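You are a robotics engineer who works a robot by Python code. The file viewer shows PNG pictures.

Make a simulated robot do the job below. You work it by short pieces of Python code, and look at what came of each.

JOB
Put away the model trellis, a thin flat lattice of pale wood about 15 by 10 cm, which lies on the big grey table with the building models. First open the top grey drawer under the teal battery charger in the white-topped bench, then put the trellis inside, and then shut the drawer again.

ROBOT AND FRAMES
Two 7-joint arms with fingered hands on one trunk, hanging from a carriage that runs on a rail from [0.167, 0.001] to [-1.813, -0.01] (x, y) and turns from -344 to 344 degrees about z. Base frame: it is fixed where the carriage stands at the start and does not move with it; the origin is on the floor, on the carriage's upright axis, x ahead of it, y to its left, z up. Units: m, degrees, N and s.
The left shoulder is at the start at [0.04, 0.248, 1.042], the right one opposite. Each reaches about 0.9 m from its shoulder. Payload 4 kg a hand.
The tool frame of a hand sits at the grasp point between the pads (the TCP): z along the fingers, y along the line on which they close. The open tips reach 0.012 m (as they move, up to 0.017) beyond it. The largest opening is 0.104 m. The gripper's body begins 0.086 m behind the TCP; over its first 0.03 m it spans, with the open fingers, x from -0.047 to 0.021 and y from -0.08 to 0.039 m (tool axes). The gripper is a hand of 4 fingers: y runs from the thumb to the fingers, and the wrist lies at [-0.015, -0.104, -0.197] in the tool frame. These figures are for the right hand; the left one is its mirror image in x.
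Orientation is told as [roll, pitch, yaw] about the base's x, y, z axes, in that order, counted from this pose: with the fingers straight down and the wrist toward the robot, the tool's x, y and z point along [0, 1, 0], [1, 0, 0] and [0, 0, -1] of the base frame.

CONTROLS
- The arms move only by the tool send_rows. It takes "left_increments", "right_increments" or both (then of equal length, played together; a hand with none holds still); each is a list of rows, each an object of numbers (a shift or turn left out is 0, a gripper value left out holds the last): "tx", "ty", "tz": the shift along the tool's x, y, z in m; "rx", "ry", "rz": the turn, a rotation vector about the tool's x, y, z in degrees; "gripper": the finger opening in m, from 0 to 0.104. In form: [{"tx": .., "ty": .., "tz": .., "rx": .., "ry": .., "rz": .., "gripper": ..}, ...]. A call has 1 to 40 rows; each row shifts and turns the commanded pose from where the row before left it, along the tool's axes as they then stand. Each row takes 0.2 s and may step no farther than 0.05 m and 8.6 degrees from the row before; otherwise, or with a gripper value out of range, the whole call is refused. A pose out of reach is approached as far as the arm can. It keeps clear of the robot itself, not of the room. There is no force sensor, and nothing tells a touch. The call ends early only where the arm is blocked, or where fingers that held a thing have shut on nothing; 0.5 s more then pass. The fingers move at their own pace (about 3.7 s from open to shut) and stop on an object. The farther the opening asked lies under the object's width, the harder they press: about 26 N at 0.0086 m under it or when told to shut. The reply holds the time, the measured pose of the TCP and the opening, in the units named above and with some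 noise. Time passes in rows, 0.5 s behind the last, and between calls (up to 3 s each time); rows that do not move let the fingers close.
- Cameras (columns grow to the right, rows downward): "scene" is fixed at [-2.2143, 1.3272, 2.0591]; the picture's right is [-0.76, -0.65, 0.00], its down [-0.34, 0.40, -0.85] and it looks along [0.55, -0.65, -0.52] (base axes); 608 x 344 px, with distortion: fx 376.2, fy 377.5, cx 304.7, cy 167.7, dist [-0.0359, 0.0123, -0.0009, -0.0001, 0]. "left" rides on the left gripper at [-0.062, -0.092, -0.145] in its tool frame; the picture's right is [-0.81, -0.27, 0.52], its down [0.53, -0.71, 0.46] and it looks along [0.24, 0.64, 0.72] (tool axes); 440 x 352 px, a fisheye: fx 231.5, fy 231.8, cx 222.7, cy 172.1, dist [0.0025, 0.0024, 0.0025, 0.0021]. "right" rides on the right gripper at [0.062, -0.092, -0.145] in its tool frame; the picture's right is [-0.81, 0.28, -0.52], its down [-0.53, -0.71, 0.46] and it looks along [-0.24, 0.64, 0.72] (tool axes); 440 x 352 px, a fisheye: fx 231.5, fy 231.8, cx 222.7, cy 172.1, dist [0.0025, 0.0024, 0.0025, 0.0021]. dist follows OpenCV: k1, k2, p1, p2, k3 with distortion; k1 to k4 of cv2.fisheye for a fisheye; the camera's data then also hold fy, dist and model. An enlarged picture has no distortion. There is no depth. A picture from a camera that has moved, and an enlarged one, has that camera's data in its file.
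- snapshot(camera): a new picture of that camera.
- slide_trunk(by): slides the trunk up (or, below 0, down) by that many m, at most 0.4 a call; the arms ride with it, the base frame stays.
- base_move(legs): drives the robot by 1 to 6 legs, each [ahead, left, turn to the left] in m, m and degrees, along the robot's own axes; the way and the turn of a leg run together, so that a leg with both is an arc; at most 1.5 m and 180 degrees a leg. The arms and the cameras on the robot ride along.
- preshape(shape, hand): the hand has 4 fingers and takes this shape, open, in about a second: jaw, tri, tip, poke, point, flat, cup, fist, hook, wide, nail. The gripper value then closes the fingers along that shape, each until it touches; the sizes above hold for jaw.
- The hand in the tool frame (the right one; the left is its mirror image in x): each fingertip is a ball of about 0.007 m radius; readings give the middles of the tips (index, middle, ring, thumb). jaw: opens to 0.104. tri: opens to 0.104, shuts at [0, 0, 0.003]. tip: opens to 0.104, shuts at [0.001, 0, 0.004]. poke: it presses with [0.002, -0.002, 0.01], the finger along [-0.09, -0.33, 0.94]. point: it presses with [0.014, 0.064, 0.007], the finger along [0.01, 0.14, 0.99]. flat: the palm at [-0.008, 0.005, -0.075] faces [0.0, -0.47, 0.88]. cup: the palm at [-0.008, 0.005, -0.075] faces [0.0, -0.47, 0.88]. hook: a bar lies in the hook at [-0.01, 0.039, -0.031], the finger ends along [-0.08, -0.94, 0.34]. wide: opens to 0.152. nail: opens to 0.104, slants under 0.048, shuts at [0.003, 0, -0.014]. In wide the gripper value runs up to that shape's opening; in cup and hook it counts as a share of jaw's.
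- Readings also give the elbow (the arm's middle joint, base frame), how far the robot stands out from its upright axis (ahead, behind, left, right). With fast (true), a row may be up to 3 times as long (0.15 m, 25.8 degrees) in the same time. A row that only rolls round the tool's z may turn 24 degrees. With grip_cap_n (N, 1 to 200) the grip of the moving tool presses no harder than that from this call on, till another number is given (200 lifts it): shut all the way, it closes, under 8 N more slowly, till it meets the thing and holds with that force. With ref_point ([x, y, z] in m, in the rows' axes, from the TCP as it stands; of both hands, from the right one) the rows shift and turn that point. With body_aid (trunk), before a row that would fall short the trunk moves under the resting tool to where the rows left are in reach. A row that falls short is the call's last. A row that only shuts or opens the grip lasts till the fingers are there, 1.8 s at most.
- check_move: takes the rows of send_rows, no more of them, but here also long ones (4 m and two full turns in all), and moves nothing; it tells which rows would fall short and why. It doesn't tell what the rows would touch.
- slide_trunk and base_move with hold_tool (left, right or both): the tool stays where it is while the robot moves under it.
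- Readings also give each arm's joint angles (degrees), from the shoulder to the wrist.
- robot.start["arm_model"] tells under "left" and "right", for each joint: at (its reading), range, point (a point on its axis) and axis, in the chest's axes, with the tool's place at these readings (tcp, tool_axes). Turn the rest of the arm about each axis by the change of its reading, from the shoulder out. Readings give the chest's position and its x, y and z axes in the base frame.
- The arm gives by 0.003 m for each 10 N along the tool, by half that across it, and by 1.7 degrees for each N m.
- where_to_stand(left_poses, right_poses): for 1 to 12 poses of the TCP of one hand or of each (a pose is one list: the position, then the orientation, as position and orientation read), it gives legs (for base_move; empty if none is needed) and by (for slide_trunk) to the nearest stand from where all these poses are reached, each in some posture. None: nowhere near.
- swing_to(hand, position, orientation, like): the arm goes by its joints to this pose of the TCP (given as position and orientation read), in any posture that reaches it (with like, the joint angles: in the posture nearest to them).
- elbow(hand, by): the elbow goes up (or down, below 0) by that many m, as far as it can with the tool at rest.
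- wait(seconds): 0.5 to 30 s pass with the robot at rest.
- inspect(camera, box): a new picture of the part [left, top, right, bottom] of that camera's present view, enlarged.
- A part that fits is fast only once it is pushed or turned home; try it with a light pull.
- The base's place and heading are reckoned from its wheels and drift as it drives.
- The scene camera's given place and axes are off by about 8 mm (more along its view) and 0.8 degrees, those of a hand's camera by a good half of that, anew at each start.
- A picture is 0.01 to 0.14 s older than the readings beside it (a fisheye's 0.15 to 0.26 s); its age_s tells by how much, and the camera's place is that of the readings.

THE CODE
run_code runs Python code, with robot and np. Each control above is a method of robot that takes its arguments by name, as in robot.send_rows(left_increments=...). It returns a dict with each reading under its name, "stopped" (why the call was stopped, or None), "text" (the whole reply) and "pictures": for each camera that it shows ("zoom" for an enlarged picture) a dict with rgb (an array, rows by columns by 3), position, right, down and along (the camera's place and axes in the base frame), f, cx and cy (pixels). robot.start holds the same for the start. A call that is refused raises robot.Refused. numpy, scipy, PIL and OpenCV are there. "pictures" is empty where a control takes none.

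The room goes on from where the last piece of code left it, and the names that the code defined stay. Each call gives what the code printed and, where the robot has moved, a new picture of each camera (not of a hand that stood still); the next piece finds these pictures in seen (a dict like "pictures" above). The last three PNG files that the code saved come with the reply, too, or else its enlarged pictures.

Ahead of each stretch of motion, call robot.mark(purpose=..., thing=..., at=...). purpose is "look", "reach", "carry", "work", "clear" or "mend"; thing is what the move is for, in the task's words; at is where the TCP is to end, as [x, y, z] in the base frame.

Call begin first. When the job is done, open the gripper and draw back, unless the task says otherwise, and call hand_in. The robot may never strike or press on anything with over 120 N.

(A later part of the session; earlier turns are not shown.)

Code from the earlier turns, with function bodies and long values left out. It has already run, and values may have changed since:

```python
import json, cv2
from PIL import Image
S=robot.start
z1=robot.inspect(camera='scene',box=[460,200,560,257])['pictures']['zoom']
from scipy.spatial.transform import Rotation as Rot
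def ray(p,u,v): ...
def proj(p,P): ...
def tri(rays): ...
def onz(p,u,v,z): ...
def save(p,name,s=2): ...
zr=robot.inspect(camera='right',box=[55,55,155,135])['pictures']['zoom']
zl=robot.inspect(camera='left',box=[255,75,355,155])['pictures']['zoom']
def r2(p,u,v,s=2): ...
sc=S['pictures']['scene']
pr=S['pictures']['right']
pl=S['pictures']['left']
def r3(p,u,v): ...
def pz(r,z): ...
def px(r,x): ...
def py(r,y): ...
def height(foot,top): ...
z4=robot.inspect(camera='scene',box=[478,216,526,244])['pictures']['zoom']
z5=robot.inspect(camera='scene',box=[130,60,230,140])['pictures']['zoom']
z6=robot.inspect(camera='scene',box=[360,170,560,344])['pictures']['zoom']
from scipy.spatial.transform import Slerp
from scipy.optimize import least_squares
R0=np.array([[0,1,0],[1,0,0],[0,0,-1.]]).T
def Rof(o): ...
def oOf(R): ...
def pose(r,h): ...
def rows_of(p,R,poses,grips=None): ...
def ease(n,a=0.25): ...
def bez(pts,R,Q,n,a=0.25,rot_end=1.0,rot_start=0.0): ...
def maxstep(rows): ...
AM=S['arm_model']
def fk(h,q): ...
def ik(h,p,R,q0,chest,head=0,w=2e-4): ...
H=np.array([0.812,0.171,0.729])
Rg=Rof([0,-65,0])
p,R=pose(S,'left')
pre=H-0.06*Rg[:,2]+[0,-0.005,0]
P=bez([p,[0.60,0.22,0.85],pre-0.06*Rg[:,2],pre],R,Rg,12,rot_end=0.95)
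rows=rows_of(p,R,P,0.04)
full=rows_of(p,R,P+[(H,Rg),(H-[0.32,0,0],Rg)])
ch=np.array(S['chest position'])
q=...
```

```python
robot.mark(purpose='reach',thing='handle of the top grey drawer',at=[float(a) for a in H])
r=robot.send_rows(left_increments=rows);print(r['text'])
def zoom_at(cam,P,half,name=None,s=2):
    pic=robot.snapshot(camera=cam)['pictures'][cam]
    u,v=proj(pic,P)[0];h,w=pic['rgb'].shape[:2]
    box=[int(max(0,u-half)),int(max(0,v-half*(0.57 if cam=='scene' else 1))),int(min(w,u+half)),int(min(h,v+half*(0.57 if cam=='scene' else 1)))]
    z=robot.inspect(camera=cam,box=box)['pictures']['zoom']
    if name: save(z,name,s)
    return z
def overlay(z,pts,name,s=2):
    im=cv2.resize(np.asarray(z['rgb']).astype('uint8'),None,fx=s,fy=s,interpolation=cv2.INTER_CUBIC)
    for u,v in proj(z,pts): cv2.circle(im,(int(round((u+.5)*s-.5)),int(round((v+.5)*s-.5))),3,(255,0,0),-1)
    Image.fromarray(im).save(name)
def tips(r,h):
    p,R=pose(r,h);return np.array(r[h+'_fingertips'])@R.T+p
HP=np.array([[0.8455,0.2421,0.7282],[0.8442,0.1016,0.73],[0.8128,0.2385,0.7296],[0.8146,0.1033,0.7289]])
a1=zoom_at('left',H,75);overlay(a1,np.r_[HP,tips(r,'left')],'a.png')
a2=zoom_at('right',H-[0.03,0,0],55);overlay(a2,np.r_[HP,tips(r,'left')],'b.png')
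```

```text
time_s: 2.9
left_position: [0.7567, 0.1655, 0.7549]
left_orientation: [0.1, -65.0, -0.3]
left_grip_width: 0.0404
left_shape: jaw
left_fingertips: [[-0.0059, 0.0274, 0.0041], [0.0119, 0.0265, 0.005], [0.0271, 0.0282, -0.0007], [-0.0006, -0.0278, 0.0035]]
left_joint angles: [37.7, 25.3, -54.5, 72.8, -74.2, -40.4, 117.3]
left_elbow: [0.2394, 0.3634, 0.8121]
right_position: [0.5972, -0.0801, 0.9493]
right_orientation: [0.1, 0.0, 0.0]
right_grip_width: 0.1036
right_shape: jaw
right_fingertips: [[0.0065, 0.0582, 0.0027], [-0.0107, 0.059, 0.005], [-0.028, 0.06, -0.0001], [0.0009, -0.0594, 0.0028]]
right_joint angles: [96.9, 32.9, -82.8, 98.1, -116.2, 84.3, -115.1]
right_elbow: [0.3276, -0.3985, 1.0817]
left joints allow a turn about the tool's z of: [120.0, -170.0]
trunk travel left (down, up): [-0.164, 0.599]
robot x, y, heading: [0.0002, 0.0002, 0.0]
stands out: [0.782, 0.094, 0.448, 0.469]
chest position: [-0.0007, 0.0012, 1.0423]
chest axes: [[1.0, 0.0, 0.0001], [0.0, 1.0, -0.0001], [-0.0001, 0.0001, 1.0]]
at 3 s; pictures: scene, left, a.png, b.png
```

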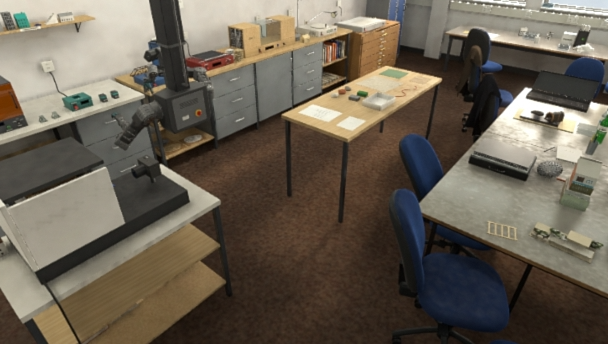

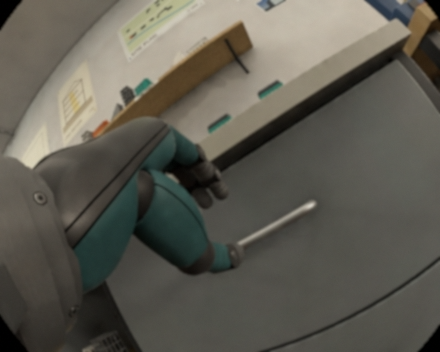

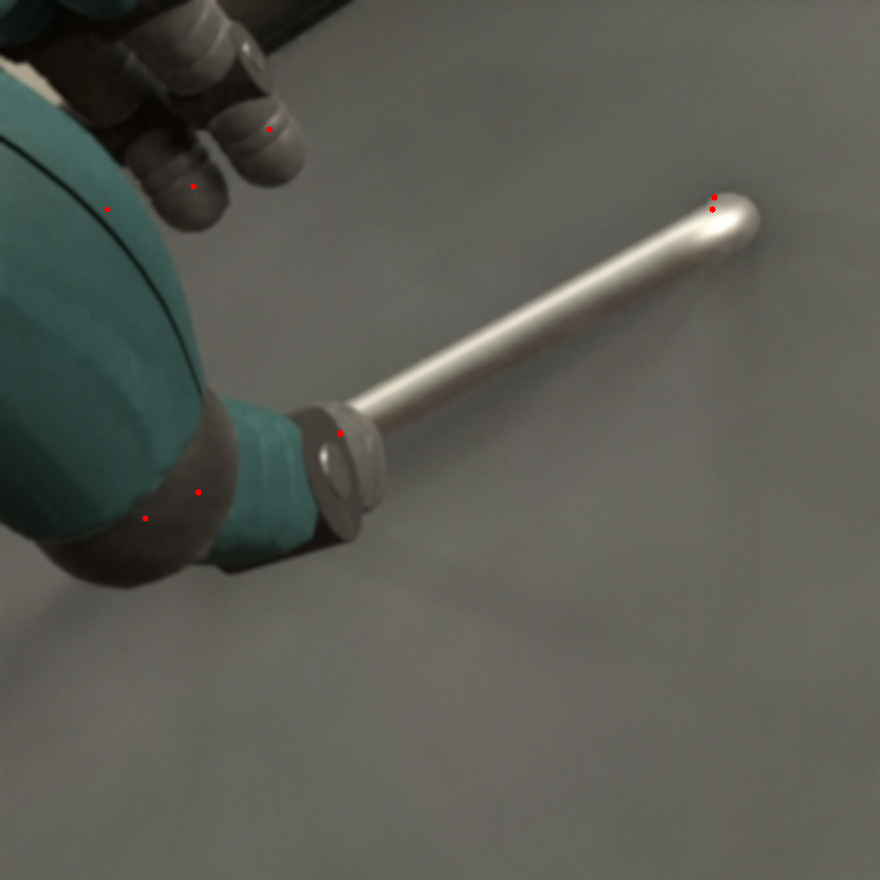

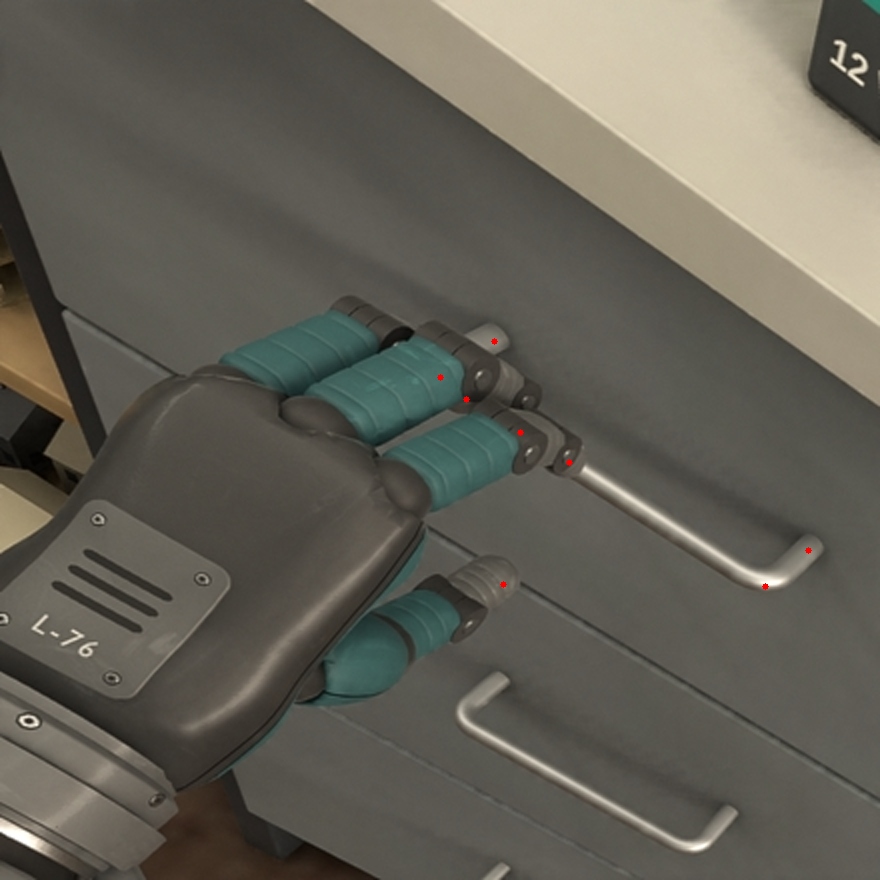

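```python
print(tri([r2(zr,680,634),r2(zl,609,381),r2(a1,729,221)]),tri([r2(zl,609,381),r2(a1,729,221)]),tri([r2(zr,680,634),r2(a1,729,221)]))
# small bundle adjustment with mount errors
def corr(p,e):
    A=np.array([p['right'],p['down'],p['along']]).T
    B=A@Rot.from_rotvec(np.radians(e[:3])).as_matrix()
    q=dict(p);q['right'],q['down'],q['along']=B.T;q['position']=np.array(p['position'])+A@(e[3:]*1e-3);return q
T=tips(r,'left')
obs=[('r',zr,342,333,0),('l',zl,174,582,0),('r',zr,732,592,1),('l',zl,556,327,1),('r',zr,276,376,2),('l',zl,226,632,2),('r',zr,680,634,3),('l',zl,609,381,3),('l',a1,727,222,3),
 ('r',a2,497,581,T[3]),('l',a1,269,151,T[0]),('l',a1,193,196,T[1])]
def f(x):
    E={'r':x[:6],'l':x[6:12]};X=x[12:].reshape(-1,3);res=[]
    for c,p_,u,v,k in obs:
        o,d=r2(corr(p_,E[c]),u,v);Q=X[k] if isinstance(k,int) else k
        res+=list(np.cross(Q-o,d)/(0.001 if isinstance(k,int) else 0.0015))
    for e in E.values(): res+=list(e[:3]/0.3)+list(e[3:]/2.5)
    return np.array(res)
s=least_squares(f,np.r_[np.zeros(12),HP.ravel()]);print(s.x[:12],s.x[12:].reshape(-1,3),s.cost)
Er,El=s.x[:6],s.x[6:12];zb=s.x[12:].reshape(-1,3)[:,2].mean()
print('bar',pz(r2(corr(zr,Er),470,518),zb),pz(r2(corr(zl,El),430,512),zb),px(r2(corr(a1,El),520,332),.812))
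```

```text
(array([0.8167, 0.1028, 0.7261]), [0.004451755592421194, 0.0038043654686174544, 0.0010453045650350929]) (array([0.8125, 0.1025, 0.7254]), [0.0004405216563987966, 0.00044052165639880383]) (array([0.822 , 0.1036, 0.7258]), [0.0016590646663164354, 0.0016590646663164395])
[-0.1373  0.068   0.0041  0.4113  0.8517  0.6303  0.2881 -0.1371 -0.231
 -0.118  -1.9081  0.487 ] [[0.8488 0.2408 0.7279]
 [0.8473 0.0999 0.73  ]
 [0.8158 0.2371 0.7294]
 [0.8178 0.1015 0.7287]] 2.832449927523828
bar [0.811  0.1706 0.729 ] [0.8114 0.1658 0.729 ] [0.812  0.1454 0.7293]
at 3 s; pictures: none, as the robot has not moved
```

```python
p,R=pose(r,'left')
G=np.array([0.8135,0.166,0.728])
P=bez([pre,G],Rg,Rg,4,a=0.3)
rows=rows_of(pre,Rg,P,[0.04,0.036,0.032,0.028])+[{'gripper':0.0}]
robot.mark(purpose='reach',thing='handle of the top grey drawer',at=G.tolist())
r=robot.send_rows(left_increments=rows)
def brief(r,hs=('left',)):
    print('stopped',r['stopped'],'t',r['time_s'],'base',r['robot x, y, heading'],'chest',r['chest position'],'out',r['stands out'])
    for h in hs: print(h,*[(k,r[h+'_'+k]) for k in ('position','orientation','grip_width','fingertips','joint angles','elbow')],sep='\n  ')
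brief(r)
a1=zoom_at('left',H,45,'a.png');a2=zoom_at('right',H,40,'b.png')
```

```text
stopped None t 5.9 base [0.0002, 0.0002, 0.0] chest [-0.0007, 0.0014, 1.0422] out [0.829, 0.094, 0.39, 0.469]
left
  ('position', [0.8126, 0.1663, 0.7253])
  ('orientation', [0.4, -64.6, -0.5])
  ('grip_width', 0.0009)
  ('fingertips', [[-0.0064, 0.0041, 0.0045], [0.0103, 0.003, 0.0025], [0.0269, 0.0072, -0.0013], [-0.0012, -0.0047, 0.0015]])
  ('joint angles', [47.1, 15.5, -59.5, 47.3, -86.4, -38.6, 136.4])
  ('elbow', [0.2848, 0.306, 0.8345])
at 6 s; pictures: scene, left, a.png, b.png
```

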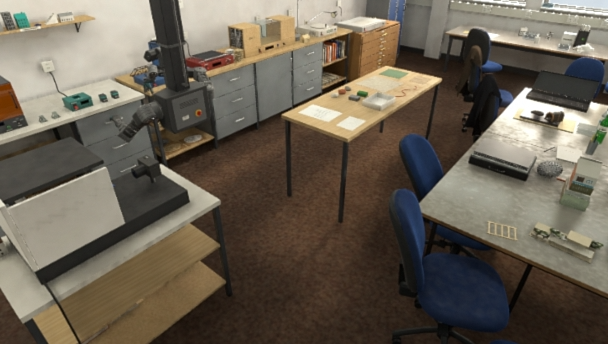

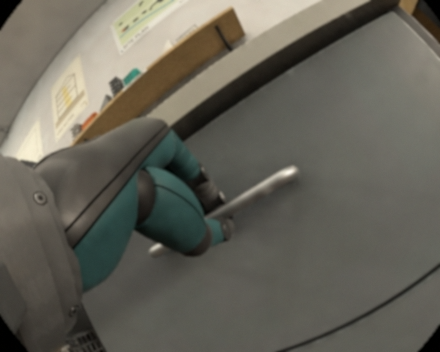

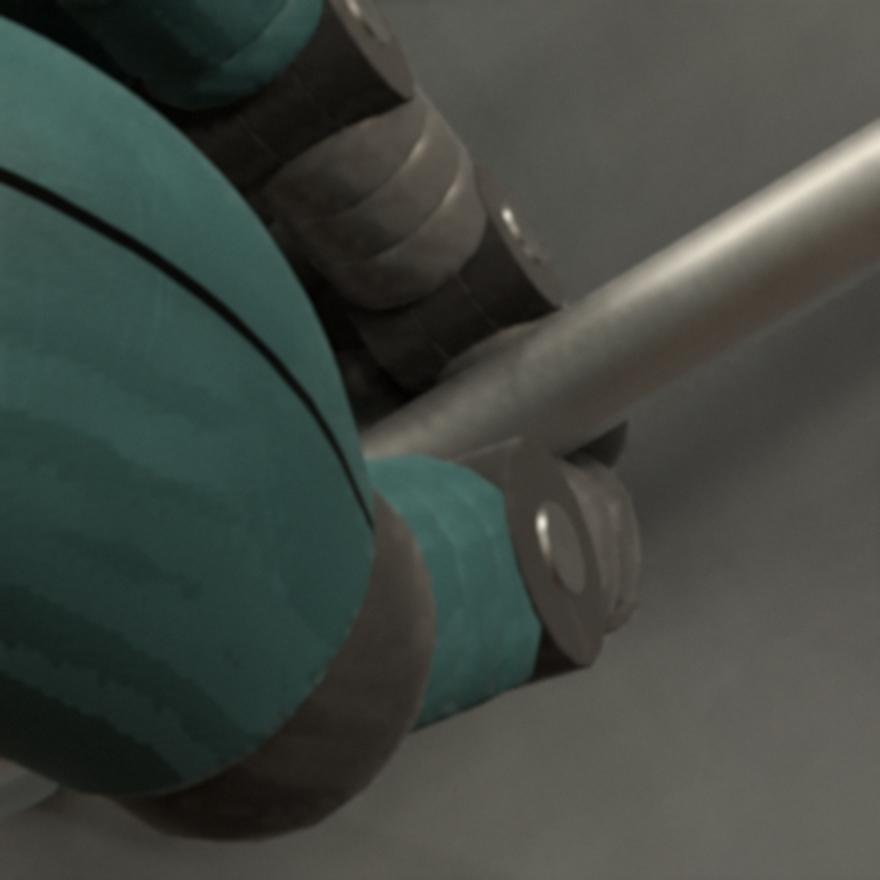

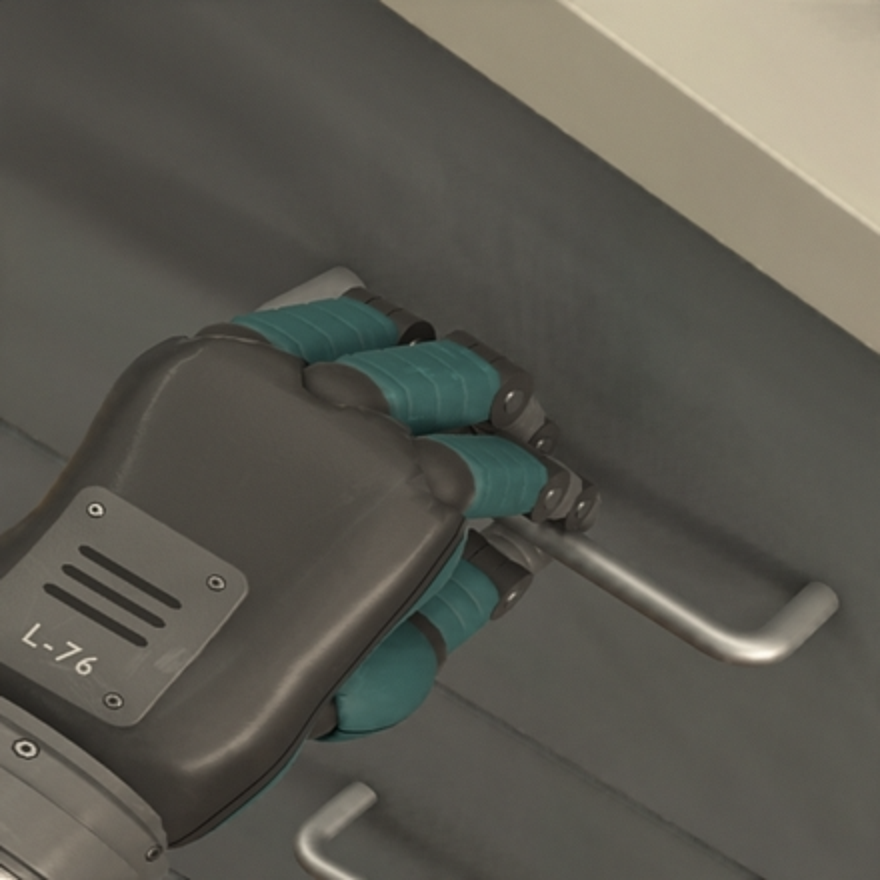

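```python
G2=G-[0.24,0,0]
P=bez([G,G2],Rg,Rg,15,a=0.3)
rows=rows_of(G,Rg,P);print(maxstep(rows))
robot.mark(purpose='work',thing='top grey drawer',at=G2.tolist())
r=robot.send_rows(left_increments=rows);brief(r)
d1=robot.snapshot(camera='right')['pictures']['right'];save(d1,'a.png',3)
d2=zoom_at('scene',[0.7,0.17,0.75],50,'b.png')
```

```text
(np.float64(0.02041587901701325), np.float64(6.063116156369774e-15))
stopped None t 9.4 base [0.0002, 0.0002, 0.0] chest [-0.0004, 0.0012, 1.0423] out [0.675, 0.094, 0.521, 0.469]
left
  ('position', [0.5736, 0.1644, 0.7262])
  ('orientation', [-0.6, -65.0, 0.6])
  ('grip_width', 0.0)
  ('fingertips', [[-0.0058, 0.003, 0.004], [0.0098, 0.0017, 0.0018], [0.0274, 0.0042, -0.0014], [0.0005, -0.0045, 0.001]])
  ('joint angles', [15.3, 40.6, -55.4, 105.9, -75.5, -55.8, 109.7])
  ('elbow', [0.1274, 0.439, 0.7933])
at 9 s; pictures: scene, left, a.png, b.png
```

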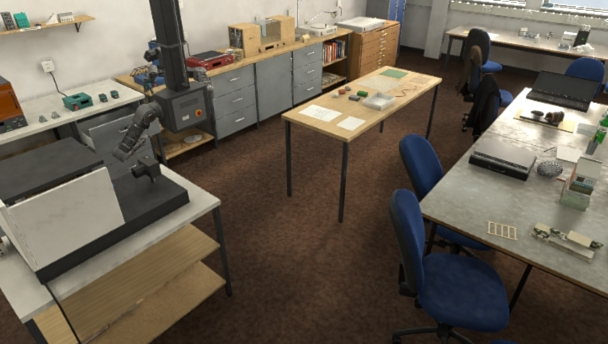

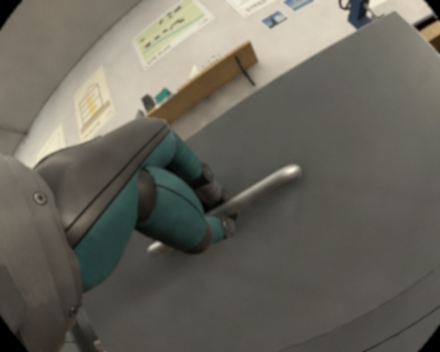

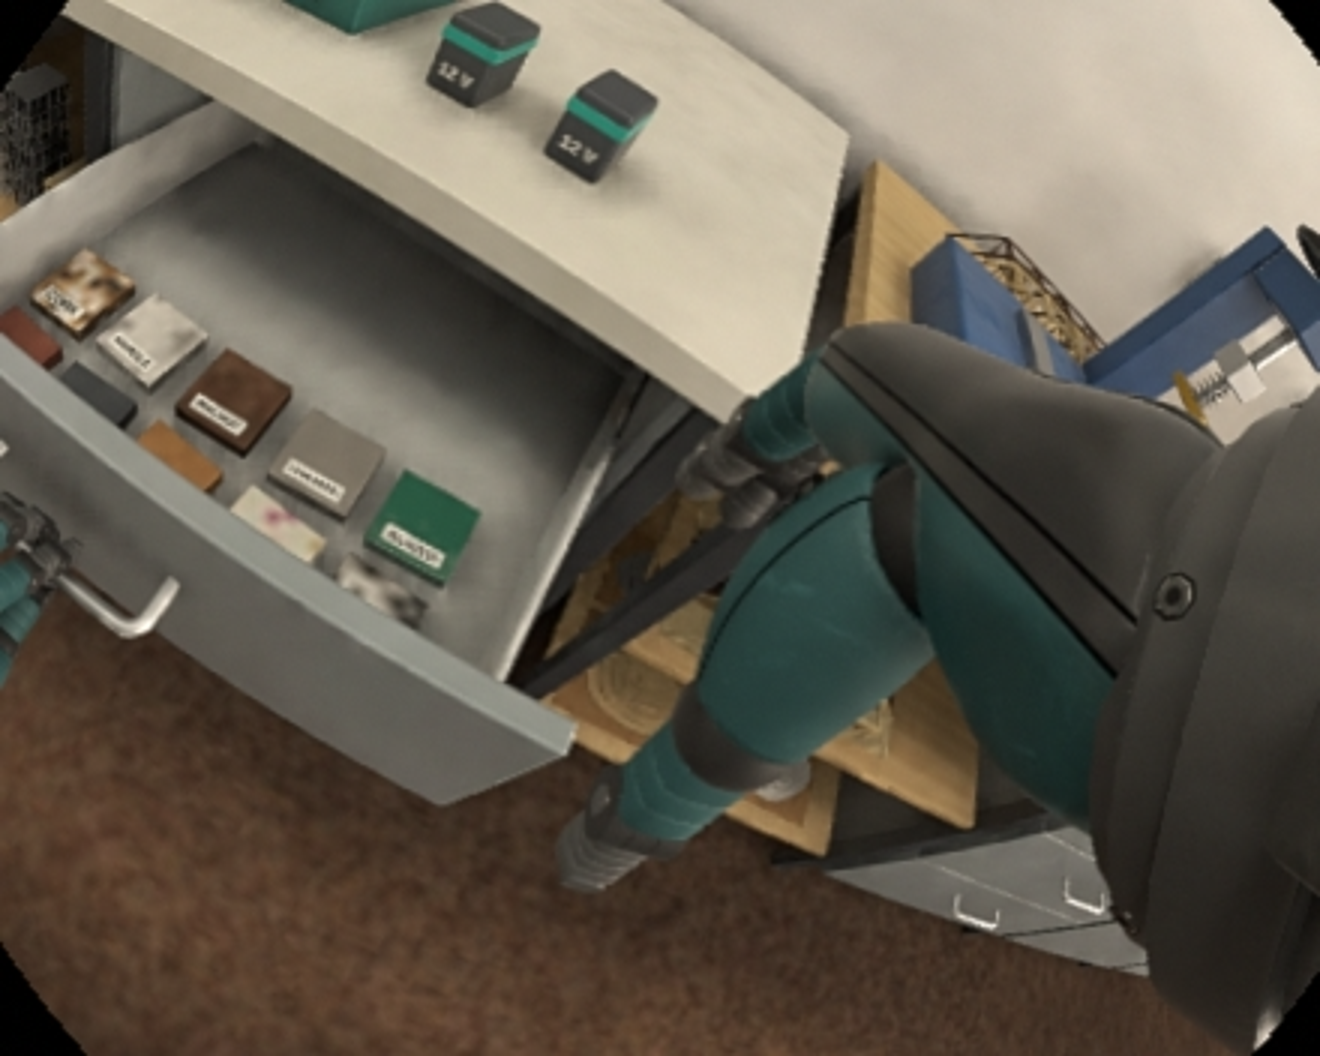

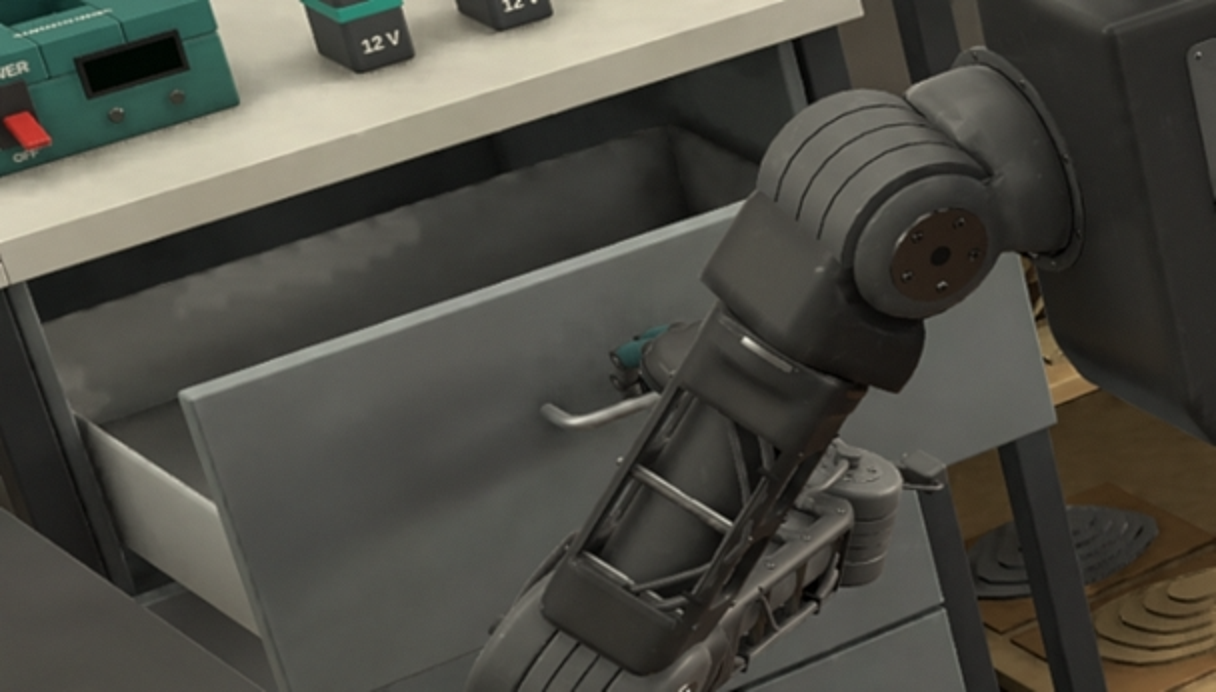

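```python
dc=corr(d1,Er)
print('handle foot',pz(r3(dc,172,583),.729),'front top corner',px(r3(dc,566,755),.60),px(r3(dc,442,805),.60))
for z in (0.60,0.62,0.64):
    print(z)
    for n,(u,v) in dict(backL=(254,143),backR=(622,378),greenFR=(441,587),greenBR=(476,528),conc=(340,521),walnutBR=(289,405),corkBR=(133,297),sideL=(150,203)).items(): print('  ',n,pz(r3(dc,u,v),z))
print('side top', py(r3(dc,0,228),.43),py(r3(dc,215,102),.43),py(r3(dc,503,680),-.085),py(r3(dc,615,445),-.085))
print('scene',px(r2(d2,190,392),.6),px(r2(d2,1055,420),.6),px(r2(d2,80,415),.86), py(r2(d2,672,127),-.085))
d3=robot.inspect(camera='right',box=[0,20,230,250])['pictures']['zoom'];save(d3,'a.png',2)
```

```text
handle foot [0.6032 0.1001 0.729 ] front top corner [ 0.6    -0.1013  0.8344] [ 0.6    -0.1013  0.6204]
0.6
   backL [1.0724 0.4366 0.6   ]
   backR [ 1.0764 -0.0778  0.6   ]
   greenFR [ 0.7546 -0.0305  0.6   ]
   greenBR [ 0.8183 -0.0307  0.6   ]
   conc [0.7553 0.0648 0.6   ]
   walnutBR [0.8177 0.1614 0.6   ]
   corkBR [0.8151 0.3529 0.6   ]
   sideL [0.9148 0.4399 0.6   ]
0.62
   backL [1.0495 0.4182 0.62  ]
   backR [ 1.0533 -0.0753  0.62  ]
   greenFR [ 0.7446 -0.03    0.62  ]
   greenBR [ 0.8057 -0.0302  0.62  ]
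   conc [0.7453 0.0615 0.62  ]
   walnutBR [0.8051 0.1542 0.62  ]
   corkBR [0.8027 0.3379 0.62  ]
   sideL [0.8984 0.4214 0.62  ]
0.64
   backL [1.0266 0.3997 0.64  ]
   backR [ 1.0303 -0.0729  0.64  ]
   greenFR [ 0.7346 -0.0295  0.64  ]
   greenBR [ 0.7931 -0.0297  0.64  ]
   conc [0.7353 0.0581 0.64  ]
   walnutBR [0.7926 0.1469 0.64  ]
   corkBR [0.7902 0.3229 0.64  ]
   sideL [0.8819 0.4028 0.64  ]
side top [0.7342 0.43   0.6935] [0.9874 0.43   0.6935] [ 0.6623 -0.085   0.7225] [ 0.878  -0.085   0.7121]
scene [0.6    0.4616 0.8632] [ 0.6    -0.08    0.6419] [0.86   0.4501 0.7611] [ 1.1142 -0.085   0.7279]
at 9 s; pictures: a.png
```

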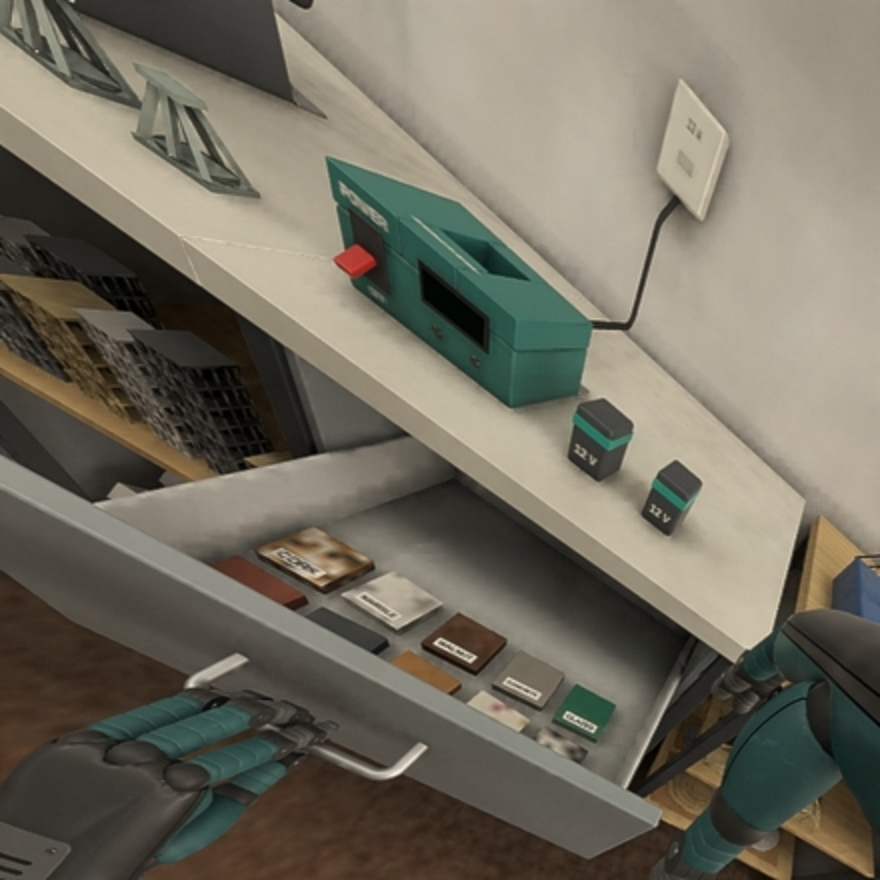

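```python
G3=G2-[0.078,0.0005,0]
rows=rows_of(G2,Rg,bez([G2,G3],Rg,Rg,9,a=0.3));print(maxstep(rows))
robot.mark(purpose='work',thing='top grey drawer',at=G3.tolist())
r=robot.send_rows(left_increments=rows);brief(r)
d4=robot.snapshot(camera='right')['pictures']['right'];save(d4,'a.png',3)
```

```text
(np.float64(0.01101487065264796), np.float64(6.063116156369774e-15))
stopped None t 11.6 base [0.0002, 0.0002, 0.0] chest [-0.0004, 0.0012, 1.0423] out [0.675, 0.094, 0.543, 0.469]
left
  ('position', [0.4969, 0.1651, 0.7256])
  ('orientation', [-0.6, -64.8, 0.6])
  ('grip_width', 0.0)
  ('fingertips', [[-0.0058, 0.003, 0.004], [0.011, 0.0007, 0.0009], [0.0274, 0.0042, -0.0014], [0.0005, -0.0045, 0.001]])
  ('joint angles', [7.0, 46.5, -57.7, 116.8, -79.3, -63.0, 108.3])
  ('elbow', [0.0863, 0.4648, 0.8067])
at 12 s; pictures: scene, left, a.png
```

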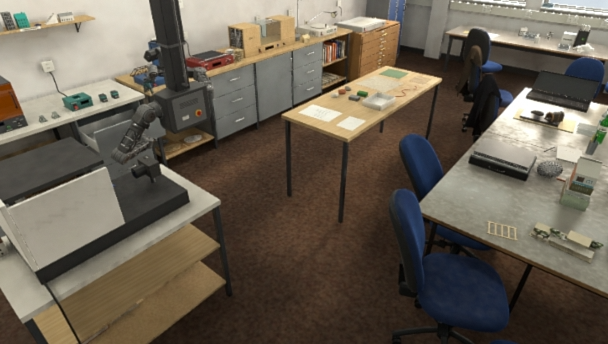

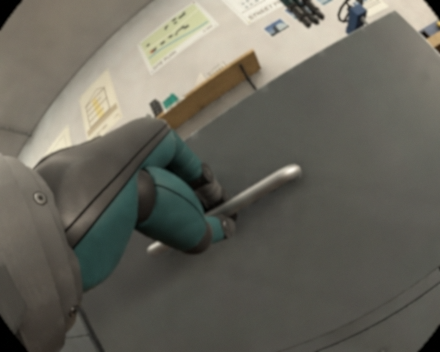

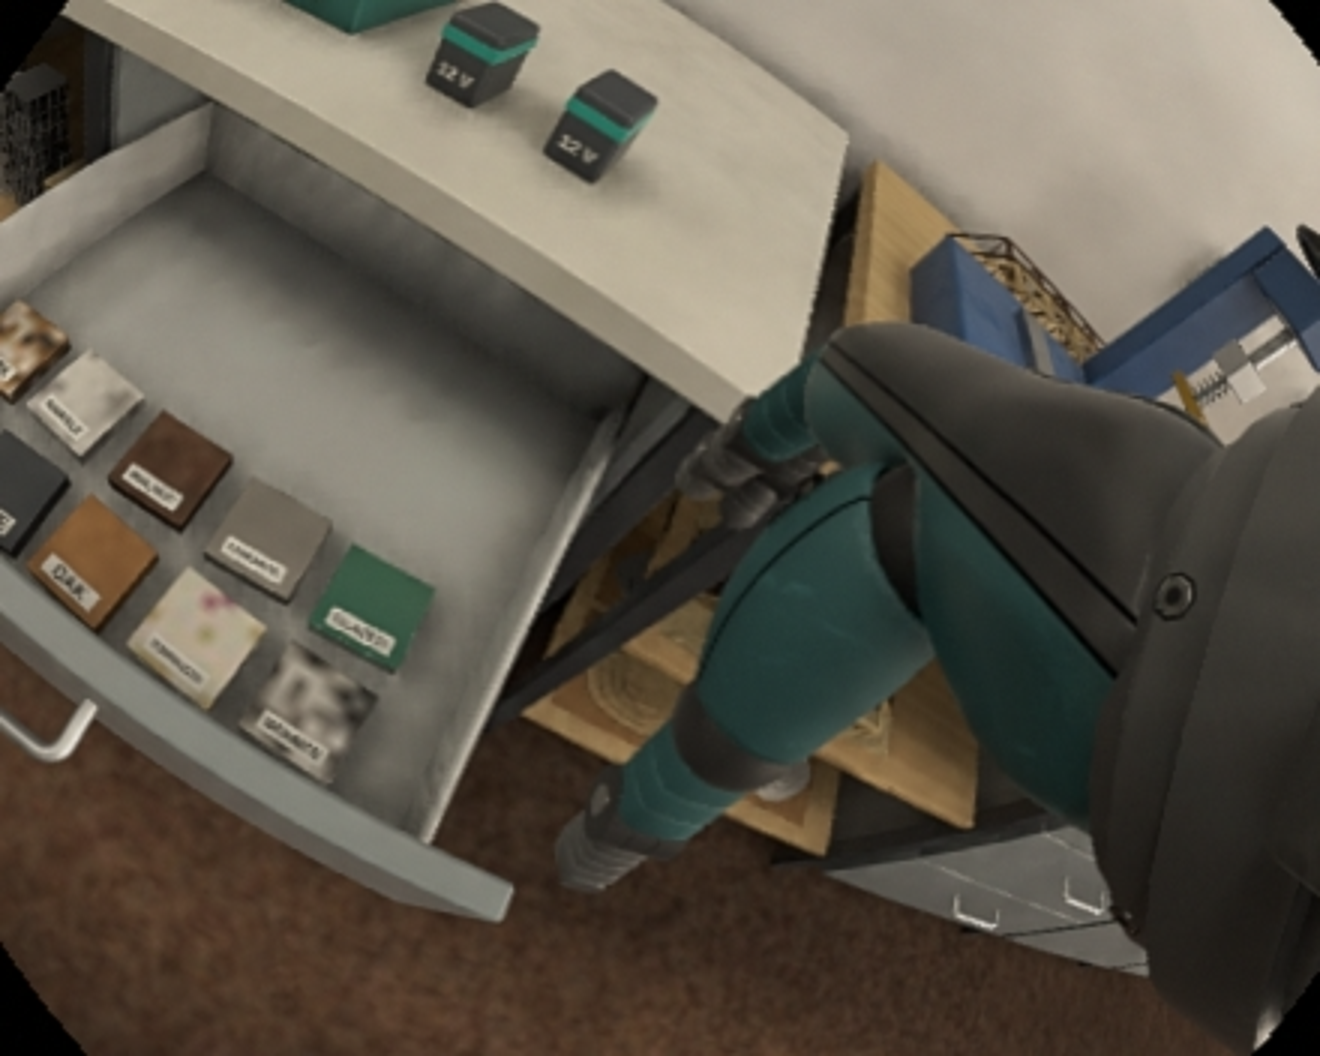

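```python
dc4=corr(d4,Er);sh=np.array([0.0772,0,0])
def ms(a,b):
    o,d=r3(dc,*a);return tri([(o-sh,d),r3(dc4,*b)])
for n,a,b in [('greenFR bottom',(441,587),(393,674)),('green BL top',(406,469),(352,545)),('conc FR bottom',(340,521),(285,604)),('walnut BL top',(227,347),(164,411)),('walnut FR bottom',(243,457),(179,531)),('backL',(254,143),(205,171)),('front corner',(566,755),(502,920)),('foot',(172,583),(89,705))]: print(n,ms(a,b))
for z in (.86,.87,.88): print('bench edge',pz(r3(dc,400,175),z),pz(r3(corr(pl,El),900,203),z))
print('corner',tri([r3(dc,748,392),r3(corr(pl,El),1176,46)]))
# scene camera correction from known points
kn=[(d2,548,409,[0.603,0.2408,0.729]),(d2,190,398,[0.6,0.442,0.8344]),(d2,1055,420,[0.6,-0.1013,0.6204])]
for p_,u,v,X in kn: print((proj(p_,X)[0]+.5)*2-.5,u,v)
Tr=tips(S,'right');print((proj(z5,Tr)+.5)*2-.5)
kn.append((z5,378,306,Tr[3]))
def f(e):
    res=[]
    for p_,u,v,X in kn:
        o,d=r2(corr(p_,e),u,v);res+=list(np.cross(np.array(X)-o,d)/0.003)
    return np.r_[res,e[:3]/0.5,e[3:]/6]
s=least_squares(f,np.zeros(6));Es=s.x;print(Es,s.cost)
scc=corr(sc,Es);z4c=corr(z4,Es)
for z in (0.72,0.74,0.76):
    C=np.array([pz(r2(z4c,*q),z) for q in ((246,122),(973,299),(995,603),(236,413))]);print(z,C.mean(0),[round(float(np.linalg.norm(C[i]-C[(i+1)%4])),4) for i in range(4)],np.degrees(np.arctan2(*(C[1]-C[0]+C[2]-C[3])[1::-1])))
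for z in (0.9,0.95,1.0,1.05): print('chair top',pz(r3(scc,1205,570),z))
print('hub',pz(r3(scc,1335,995),0.12),'white',pz(r3(scc,483,492),.76),pz(r3(scc,662,603),.76))
```

```text
greenFR bottom (array([ 0.6628, -0.0302,  0.6293]), [0.00036566547554021885, 0.0003656654755402141])
green BL top (array([0.7198, 0.0395, 0.6501]), [9.722577423996532e-06, 9.722577423975236e-06])
conc FR bottom (array([0.6643, 0.0594, 0.6275]), [0.0007988522326999809, 0.0007988522326999751])
walnut BL top (array([0.7254, 0.2208, 0.6416]), [0.0007958902647549839, 0.0007958902647549668])
walnut FR bottom (array([0.664 , 0.1527, 0.6249]), [0.0007151435545022657, 0.0007151435545021722])
backL (array([0.9811, 0.4253, 0.6124]), [0.00014621541905850482, 0.00014621541905857142])
front corner (array([ 0.5289, -0.107 ,  0.8173]), [0.00016149509331563996, 0.0001614950933157465])
foot (array([0.5241, 0.0977, 0.7361]), [0.0001212102216089816, 0.00012121022160899617])
bench edge [0.8173 0.1222 0.86  ] [0.831  0.1393 0.86  ]
bench edge [0.804  0.1162 0.87  ] [0.8177 0.1441 0.87  ]
bench edge [0.7908 0.1102 0.88  ] [0.8043 0.1489 0.88  ]
corner (array([ 0.7898, -0.1026,  0.8891]), [0.0008022856633655845, 0.0008022856633659567])
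[590.8746 463.5122] 548 409
[236.4959 423.7197] 190 398
[1087.3199  437.1639] 1055 420
[[340.427  315.7043]
 [357.0068 312.8674]
 [371.8033 302.6301]
 [413.0195 343.6506]]
[-0.4145  0.3817  0.0607  0.5869  2.4455  4.0027] 27.70472617550247
0.72 [-2.0538 -0.5116  0.72  ] [0.1479, 0.1051, 0.1481, 0.1059] -163.5706400183561
0.74 [-2.0562 -0.4841  0.74  ] [0.1457, 0.1035, 0.1459, 0.1043] -163.5706400183561
0.76 [-2.0586 -0.4565  0.76  ] [0.1435, 0.1019, 0.1437, 0.1027] -163.5706400183561
chair top [-1.5617 -0.2566  0.9   ]
chair top [-1.59   -0.1882  0.95  ]
chair top [-1.6182 -0.1197  1.    ]
chair top [-1.6464 -0.0512  1.05  ]
hub [-1.9872 -0.2104  0.12  ] white [-0.1233  0.313   0.76  ] [-0.7441  0.3166  0.76  ]
at 12 s; pictures: none, as the robot has not moved
```

```python
w=robot.where_to_stand(left_poses=[[-2.055,-0.51,0.73,0,0,-163.6],[-2.055,-0.51,1.15,0,0,-163.6]])
print(w['text'])
Cp=np.array([0.46,0.22,0.93]);Rc=Rof([0,0,-10])
P=bez([G3,G3-0.09*Rg[:,2],[0.40,0.19,0.82],Cp],Rg,Rc,13,rot_start=0.12)
rows=[{'gripper':0.04}]+rows_of(G3,Rg,P);print(maxstep(rows[1:]))
print(robot.check_move(left_increments=rows)['text'])
q=r['left_joint angles']
for a,b in P:
    q,e,pts=ik('left',a,b,q,ch);print(a,q.round(0),round(e,4),pts[3].round(2),pts[5].round(2),(a+b@[0,0.06,-0.02]).round(3))
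```

```text
legs: None
by: None
(np.float64(0.02332631944353144), np.float64(6.995615408483814))
left hand would fall short: row 7, 8, 9, 10, 11, 12, 13, 14 (row 7: joint 4 at its end (1 is at the shoulder); short by 0.022 m and 7.0 degrees; another posture of the arm reaches the last pose; with body_aid the robot looks for a place from which the rows are in reach)
left fingertips at the last pose, as now bent (base frame): [[0.462, 0.213, 0.926], [0.462, 0.23, 0.929], [0.468, 0.245, 0.931], [0.455, 0.22, 0.928]]
[0.4891 0.1656 0.7311] [  6.  47. -58. 118. -79. -64. 107.] 0.0 [0.08 0.47 0.81] [0.27 0.18 0.72] [0.496 0.166 0.794]
[0.4766 0.166  0.7378] [  5.  48. -58. 121. -79. -65. 106.] 0.0 [0.08 0.47 0.81] [0.25 0.18 0.73] [0.484 0.166 0.801]
[0.4588 0.1677 0.7497] [  4.  52. -57. 127. -74. -65. 101.] 0.0 [0.07 0.49 0.82] [0.24 0.18 0.75] [0.47  0.167 0.812]
[0.4421 0.1711 0.7656] [  4.  57. -56. 136. -62. -65.  93.] 0.0 [0.07 0.51 0.84] [0.22 0.19 0.8 ] [0.461 0.17  0.826]
[0.4301 0.1763 0.7848] [  5.  61. -54. 144. -48. -67.  86.] 0.0 [0.07 0.52 0.87] [0.22 0.2  0.84] [0.456 0.174 0.842]
[0.424  0.1828 0.8063] [ 34.  67. -76. 144. -33. -73.  91.] 0.0292 [0.13 0.54 0.92] [0.24 0.2  0.87] [0.457 0.179 0.86 ]
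[0.4234 0.1898 0.8285] [  71.   69. -101.  144.  -10.  -72.   93.] 0.0487 [0.17 0.54 0.99] [0.27 0.21 0.91] [0.462 0.185 0.878]
[0.427  0.1967 0.8505] [ 100.   70. -114.  144.   17.  -66.   88.] 0.0483 [0.17 0.55 1.05] [0.3  0.22 0.98] [0.471 0.191 0.895]
[0.4333 0.2033 0.8719] [ 116.   72. -120.  144.   37.  -63.   80.] 0.0315 [0.16 0.55 1.08] [0.31 0.23 1.03] [0.483 0.196 0.911]
[0.4416 0.2095 0.8928] [ 123.   74. -119.  144.   51.  -64.   72.] 0.0061 [0.14 0.55 1.09] [0.31 0.24 1.06] [0.495 0.201 0.926]
[0.4504 0.2149 0.9116] [ 126.   72. -116.  139.   64.  -65.   64.] 0.0 [0.15 0.55 1.1 ] [0.33 0.25 1.1 ] [0.507 0.206 0.938]
[0.4567 0.2183 0.9239] [ 127.   70. -115.  135.   73.  -67.   59.] 0.0 [0.15 0.55 1.11] [0.35 0.25 1.12] [0.515 0.208 0.946]
[0.46 0.22 0.93] [ 127.   69. -114.  132.   77.  -67.   56.] 0.0 [0.16 0.54 1.12] [0.36 0.25 1.13] [0.519 0.21  0.95 ]
at 12 s; pictures: scene
```

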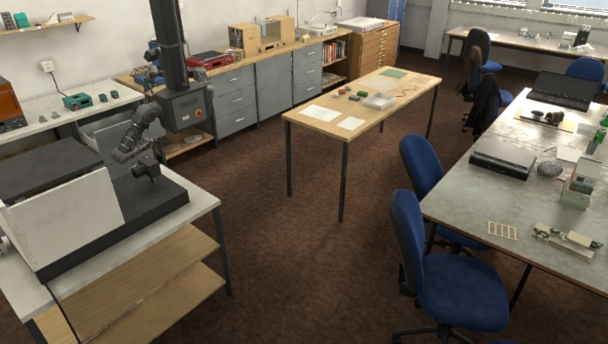

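```python
B1=G3-0.06*Rg[:,2]
rows=[{'gripper':0.04}]+rows_of(G3,Rg,bez([G3,B1],Rg,Rg,4,a=0.3))
robot.mark(purpose='clear',thing='handle of the top grey drawer',at=B1.tolist())
r=robot.send_rows(left_increments=rows);brief(r)
assert r['stopped'] is None and np.linalg.norm(pose(r,'left')[0]-B1)<0.006
d5=robot.snapshot(camera='right')['pictures']['right']
df=np.abs(cv2.GaussianBlur(d5['rgb'].astype(float),(0,0),1.5)-cv2.GaussianBlur(d4['rgb'].astype(float),(0,0),1.5))[130:310,30:170].mean();print('drawer picture change',df)
save(d5,'a.png',2)
if df<6:
    Cp=np.array([0.55,0.24,1.17]);Rc=Rof([0,0,-10])
    robot.mark(purpose='reach',thing='model trellis',at=Cp.tolist())
    r=robot.slide_trunk(by=0.24);brief(r)
    p,R=pose(r,'left')
    rows=rows_of(p,R,bez([p,[0.53,0.19,1.04],Cp],R,Rc,11));print(maxstep(rows))
    print(robot.check_move(left_increments=rows)['text'])
```

```text
stopped None t 14.1 base [0.0002, 0.0002, 0.0] chest [-0.0008, 0.0014, 1.0423] out [0.674, 0.094, 0.562, 0.469]
left
  ('position', [0.4401, 0.1644, 0.7532])
  ('orientation', [-0.6, -64.8, 0.4])
  ('grip_width', 0.0385)
  ('fingertips', [[-0.0056, 0.0268, 0.0044], [0.0112, 0.027, 0.0041], [0.0265, 0.0281, -0.0004], [0.0003, -0.0279, 0.0031]])
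  ('joint angles', [0.9, 51.4, -58.2, 127.3, -81.1, -67.6, 104.4])
  ('elbow', [0.0582, 0.4846, 0.8201])
drawer picture change 6.009089083543745
at 14 s; pictures: scene, left, a.png
```

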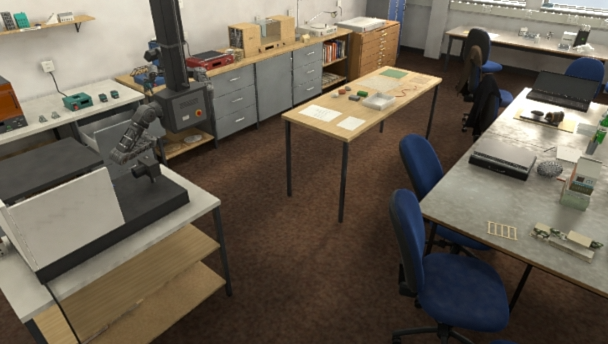

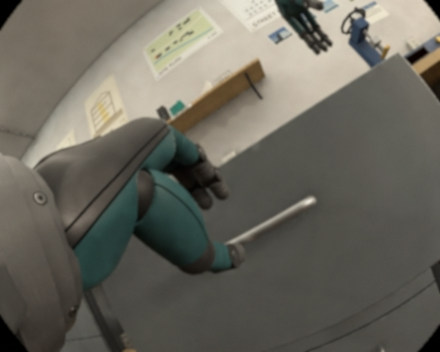

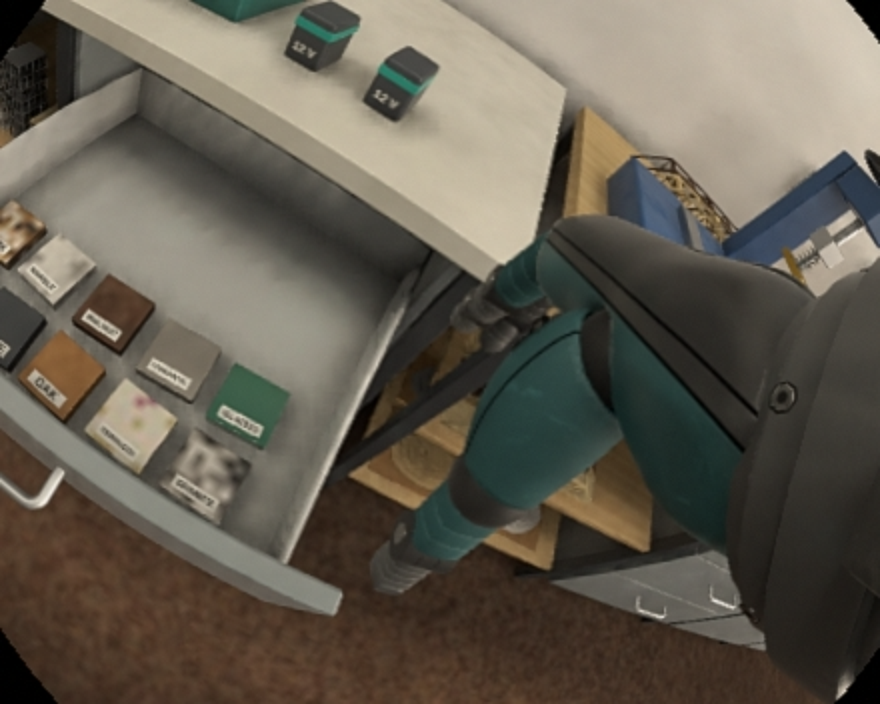

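```python
Cp=np.array([0.55,0.24,1.17]);Rc=Rof([0,0,-10])
robot.mark(purpose='reach',thing='model trellis',at=Cp.tolist())
r=robot.slide_trunk(by=0.24);brief(r)
p,R=pose(r,'left')
rows=rows_of(p,R,bez([p,[0.53,0.19,1.04],Cp],R,Rc,11));print(maxstep(rows))
t=robot.check_move(left_increments=rows)['text'];print(t)
if t.startswith('every row'):
    r=robot.send_rows(left_increments=rows);brief(r,('left','right'))
for ps in ([[-2.055,-0.51,0.73,0,0,-163.6]],[[-2.055,-0.51,0.8,0,0,-130]],[[-1.0,-0.55,1.2,0,0,-90]]):
    print(robot.where_to_stand(left_poses=ps)['text'])
```

```text
stopped None t 17.6 base [0.0002, 0.0002, 0.0] chest [-0.0004, 0.0009, 1.281] out [0.674, 0.094, 0.562, 0.469]
left
  ('position', [0.4406, 0.1652, 0.9924])
  ('orientation', [-0.6, -64.8, 0.5])
  ('grip_width', 0.0385)
  ('fingertips', [[-0.0056, 0.0268, 0.0044], [0.0112, 0.027, 0.0041], [0.0265, 0.0281, -0.0004], [0.0003, -0.0279, 0.0031]])
  ('joint angles', [1.4, 51.5, -58.8, 127.3, -81.1, -68.0, 104.4])
  ('elbow', [0.0603, 0.4856, 1.0579])
(np.float64(0.025338886971728352), np.float64(7.234120915167003))
every row is in reach
left fingertips at the last pose, as now bent (base frame): [[0.575, 0.229, 1.167], [0.578, 0.246, 1.167], [0.582, 0.261, 1.171], [0.522, 0.244, 1.168]]
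stopped None t 20.3 base [0.0002, 0.0002, 0.0] chest [-0.0005, 0.0009, 1.2812] out [0.674, 0.094, 0.576, 0.469]
left
  ('position', [0.5481, 0.2395, 1.1717])
  ('orientation', [0.0, -0.2, -10.0])
  ('grip_width', 0.0385)
  ('fingertips', [[-0.0056, 0.0268, 0.0044], [0.0112, 0.027, 0.0041], [0.0265, 0.0281, -0.0004], [0.0003, -0.0279, 0.0031]])
  ('joint angles', [58.8, 52.1, -38.3, 114.7, 58.5, -91.3, 35.0])
  ('elbow', [0.2361, 0.4935, 1.1908])
right
  ('position', [0.597, -0.0785, 1.1884])
  ('orientation', [0.1, 0.0, 0.0])
  ('grip_width', 0.1036)
  ('fingertips', [[0.0065, 0.0582, 0.0027], [-0.0107, 0.059, 0.005], [-0.028, 0.06, -0.0001], [0.0009, -0.0594, 0.0028]])
  ('joint angles', [97.1, 32.9, -82.9, 98.0, -116.1, 84.2, -115.1])
  ('elbow', [0.3274, -0.3993, 1.3214])
legs: None
by: None
legs: None
by: None
legs: [[-0.5299, -0.0029, 0.0], [0.0, 0.0, 90.0]]
by: 0.0
at 20 s; pictures: scene, right, left
```

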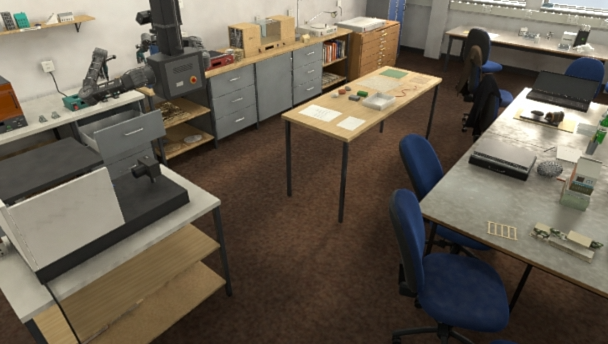

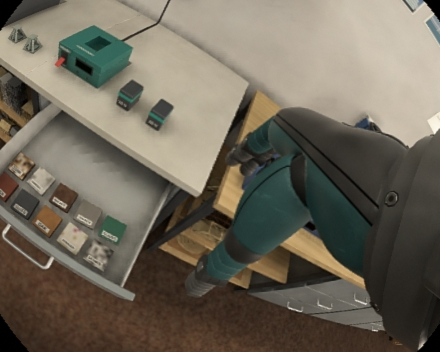

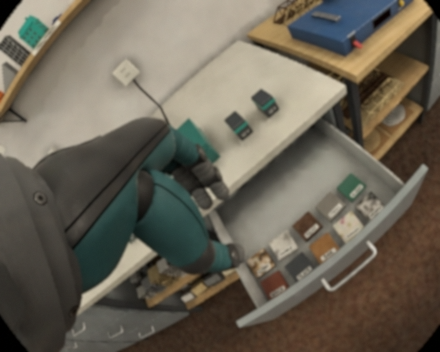

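```python
e1=seen['right'];e2=seen['left'];save(e1,'a.png',3);save(e2,'b.png',3)
F=pz(r3(scc,460,547),0.83);print('rig camera',F,tri([(F,np.array([0,0,1.])),r3(scc,445,478)]))
F=pz(r3(scc,374,668),0.83);print('rig wall',F,tri([(F,np.array([0,0,1.])),r3(scc,318,502)]))
e3=zoom_at('scene',[0.6,0.17,0.8],60,'c.png')
for bx,hd in ((-1.65,-150),(-1.7,-150),(-1.7,-140),(-1.75,-140)):
    q=r['left_joint angles']
    for z in (1.15,1.0,0.85,0.72):
        q,e,pts=ik('left',[-2.055,-0.51,z],Rof([0,0,-163.6]),q,np.array([bx,-0.009,1.281]),hd);print(bx,hd,z,q.round(0),round(e,4),pts[3].round(2),pts[5].round(2))
```

```text
rig camera [-0.3836  0.5102  0.83  ] (array([-0.3845,  0.5083,  0.9838]), [0.0021231206963559937, 0.0021231206963560636])
rig wall [-0.5971  0.7998  0.83  ] (array([-0.5967,  0.801 ,  1.1564]), [0.0012382163851945782, 0.0012382163851944266])
-1.65 -150 1.15 [ 61.  46. -42. 103.  56. -86.  27.] 0.0 [-1.64 -0.54  1.18] [-1.95 -0.49  1.35]
-1.65 -150 1.0 [ 46.  48. -47. 103.  47. -70.  28.] 0.0 [-1.61 -0.53  1.13] [-1.95 -0.49  1.2 ]
-1.65 -150 0.85 [ 36.  43. -52.  91.  37. -53.  28.] 0.0 [-1.6  -0.5   1.09] [-1.95 -0.49  1.05]
-1.65 -150 0.72 [ 32.  34. -55.  70.  33. -36.  25.] 0.0 [-1.62 -0.46  1.05] [-1.95 -0.49  0.92]
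-1.7 -150 1.15 [ 56.  54. -38. 112.  60. -86.  29.] 0.0 [-1.64 -0.55  1.19] [-1.95 -0.49  1.35]
-1.7 -150 1.0 [ 40.  57. -43. 112.  49. -68.  30.] 0.0 [-1.6  -0.54  1.14] [-1.95 -0.49  1.2 ]
-1.7 -150 0.85 [ 29.  51. -49. 100.  37. -51.  31.] 0.0 [-1.6  -0.51  1.1 ] [-1.95 -0.49  1.05]
-1.7 -150 0.72 [ 25.  41. -53.  80.  30. -36.  28.] 0.0 [-1.63 -0.48  1.05] [-1.95 -0.49  0.92]
-1.7 -140 1.15 [ 63.  39. -45. 103.  57. -86.  24.] 0.0 [-1.64 -0.53  1.18] [-1.95 -0.49  1.35]
-1.7 -140 1.0 [ 49.  41. -50. 102.  47. -70.  24.] 0.0 [-1.61 -0.51  1.12] [-1.95 -0.49  1.2 ]
-1.7 -140 0.85 [ 39.  37. -56.  90.  38. -53.  22.] 0.0 [-1.6  -0.48  1.08] [-1.95 -0.49  1.05]
-1.7 -140 0.72 [ 34.  28. -59.  69.  35. -36.  18.] 0.0 [-1.63 -0.44  1.04] [-1.95 -0.49  0.92]
-1.75 -140 1.15 [ 59.  47. -41. 112.  61. -87.  25.] 0.0 [-1.64 -0.53  1.18] [-1.95 -0.49  1.35]
-1.75 -140 1.0 [ 43.  49. -47. 111.  49. -69.  25.] 0.0 [-1.6  -0.51  1.13] [-1.95 -0.49  1.2 ]
-1.75 -140 0.85 [ 33.  45. -53.  99.  38. -52.  24.] 0.0 [-1.6  -0.48  1.08] [-1.95 -0.49  1.05]
-1.75 -140 0.72 [ 28.  36. -57.  79.  33. -37.  20.] 0.0 [-1.62 -0.45  1.04] [-1.95 -0.49  0.92]
at 20 s; pictures: a.png, b.png, c.png
```

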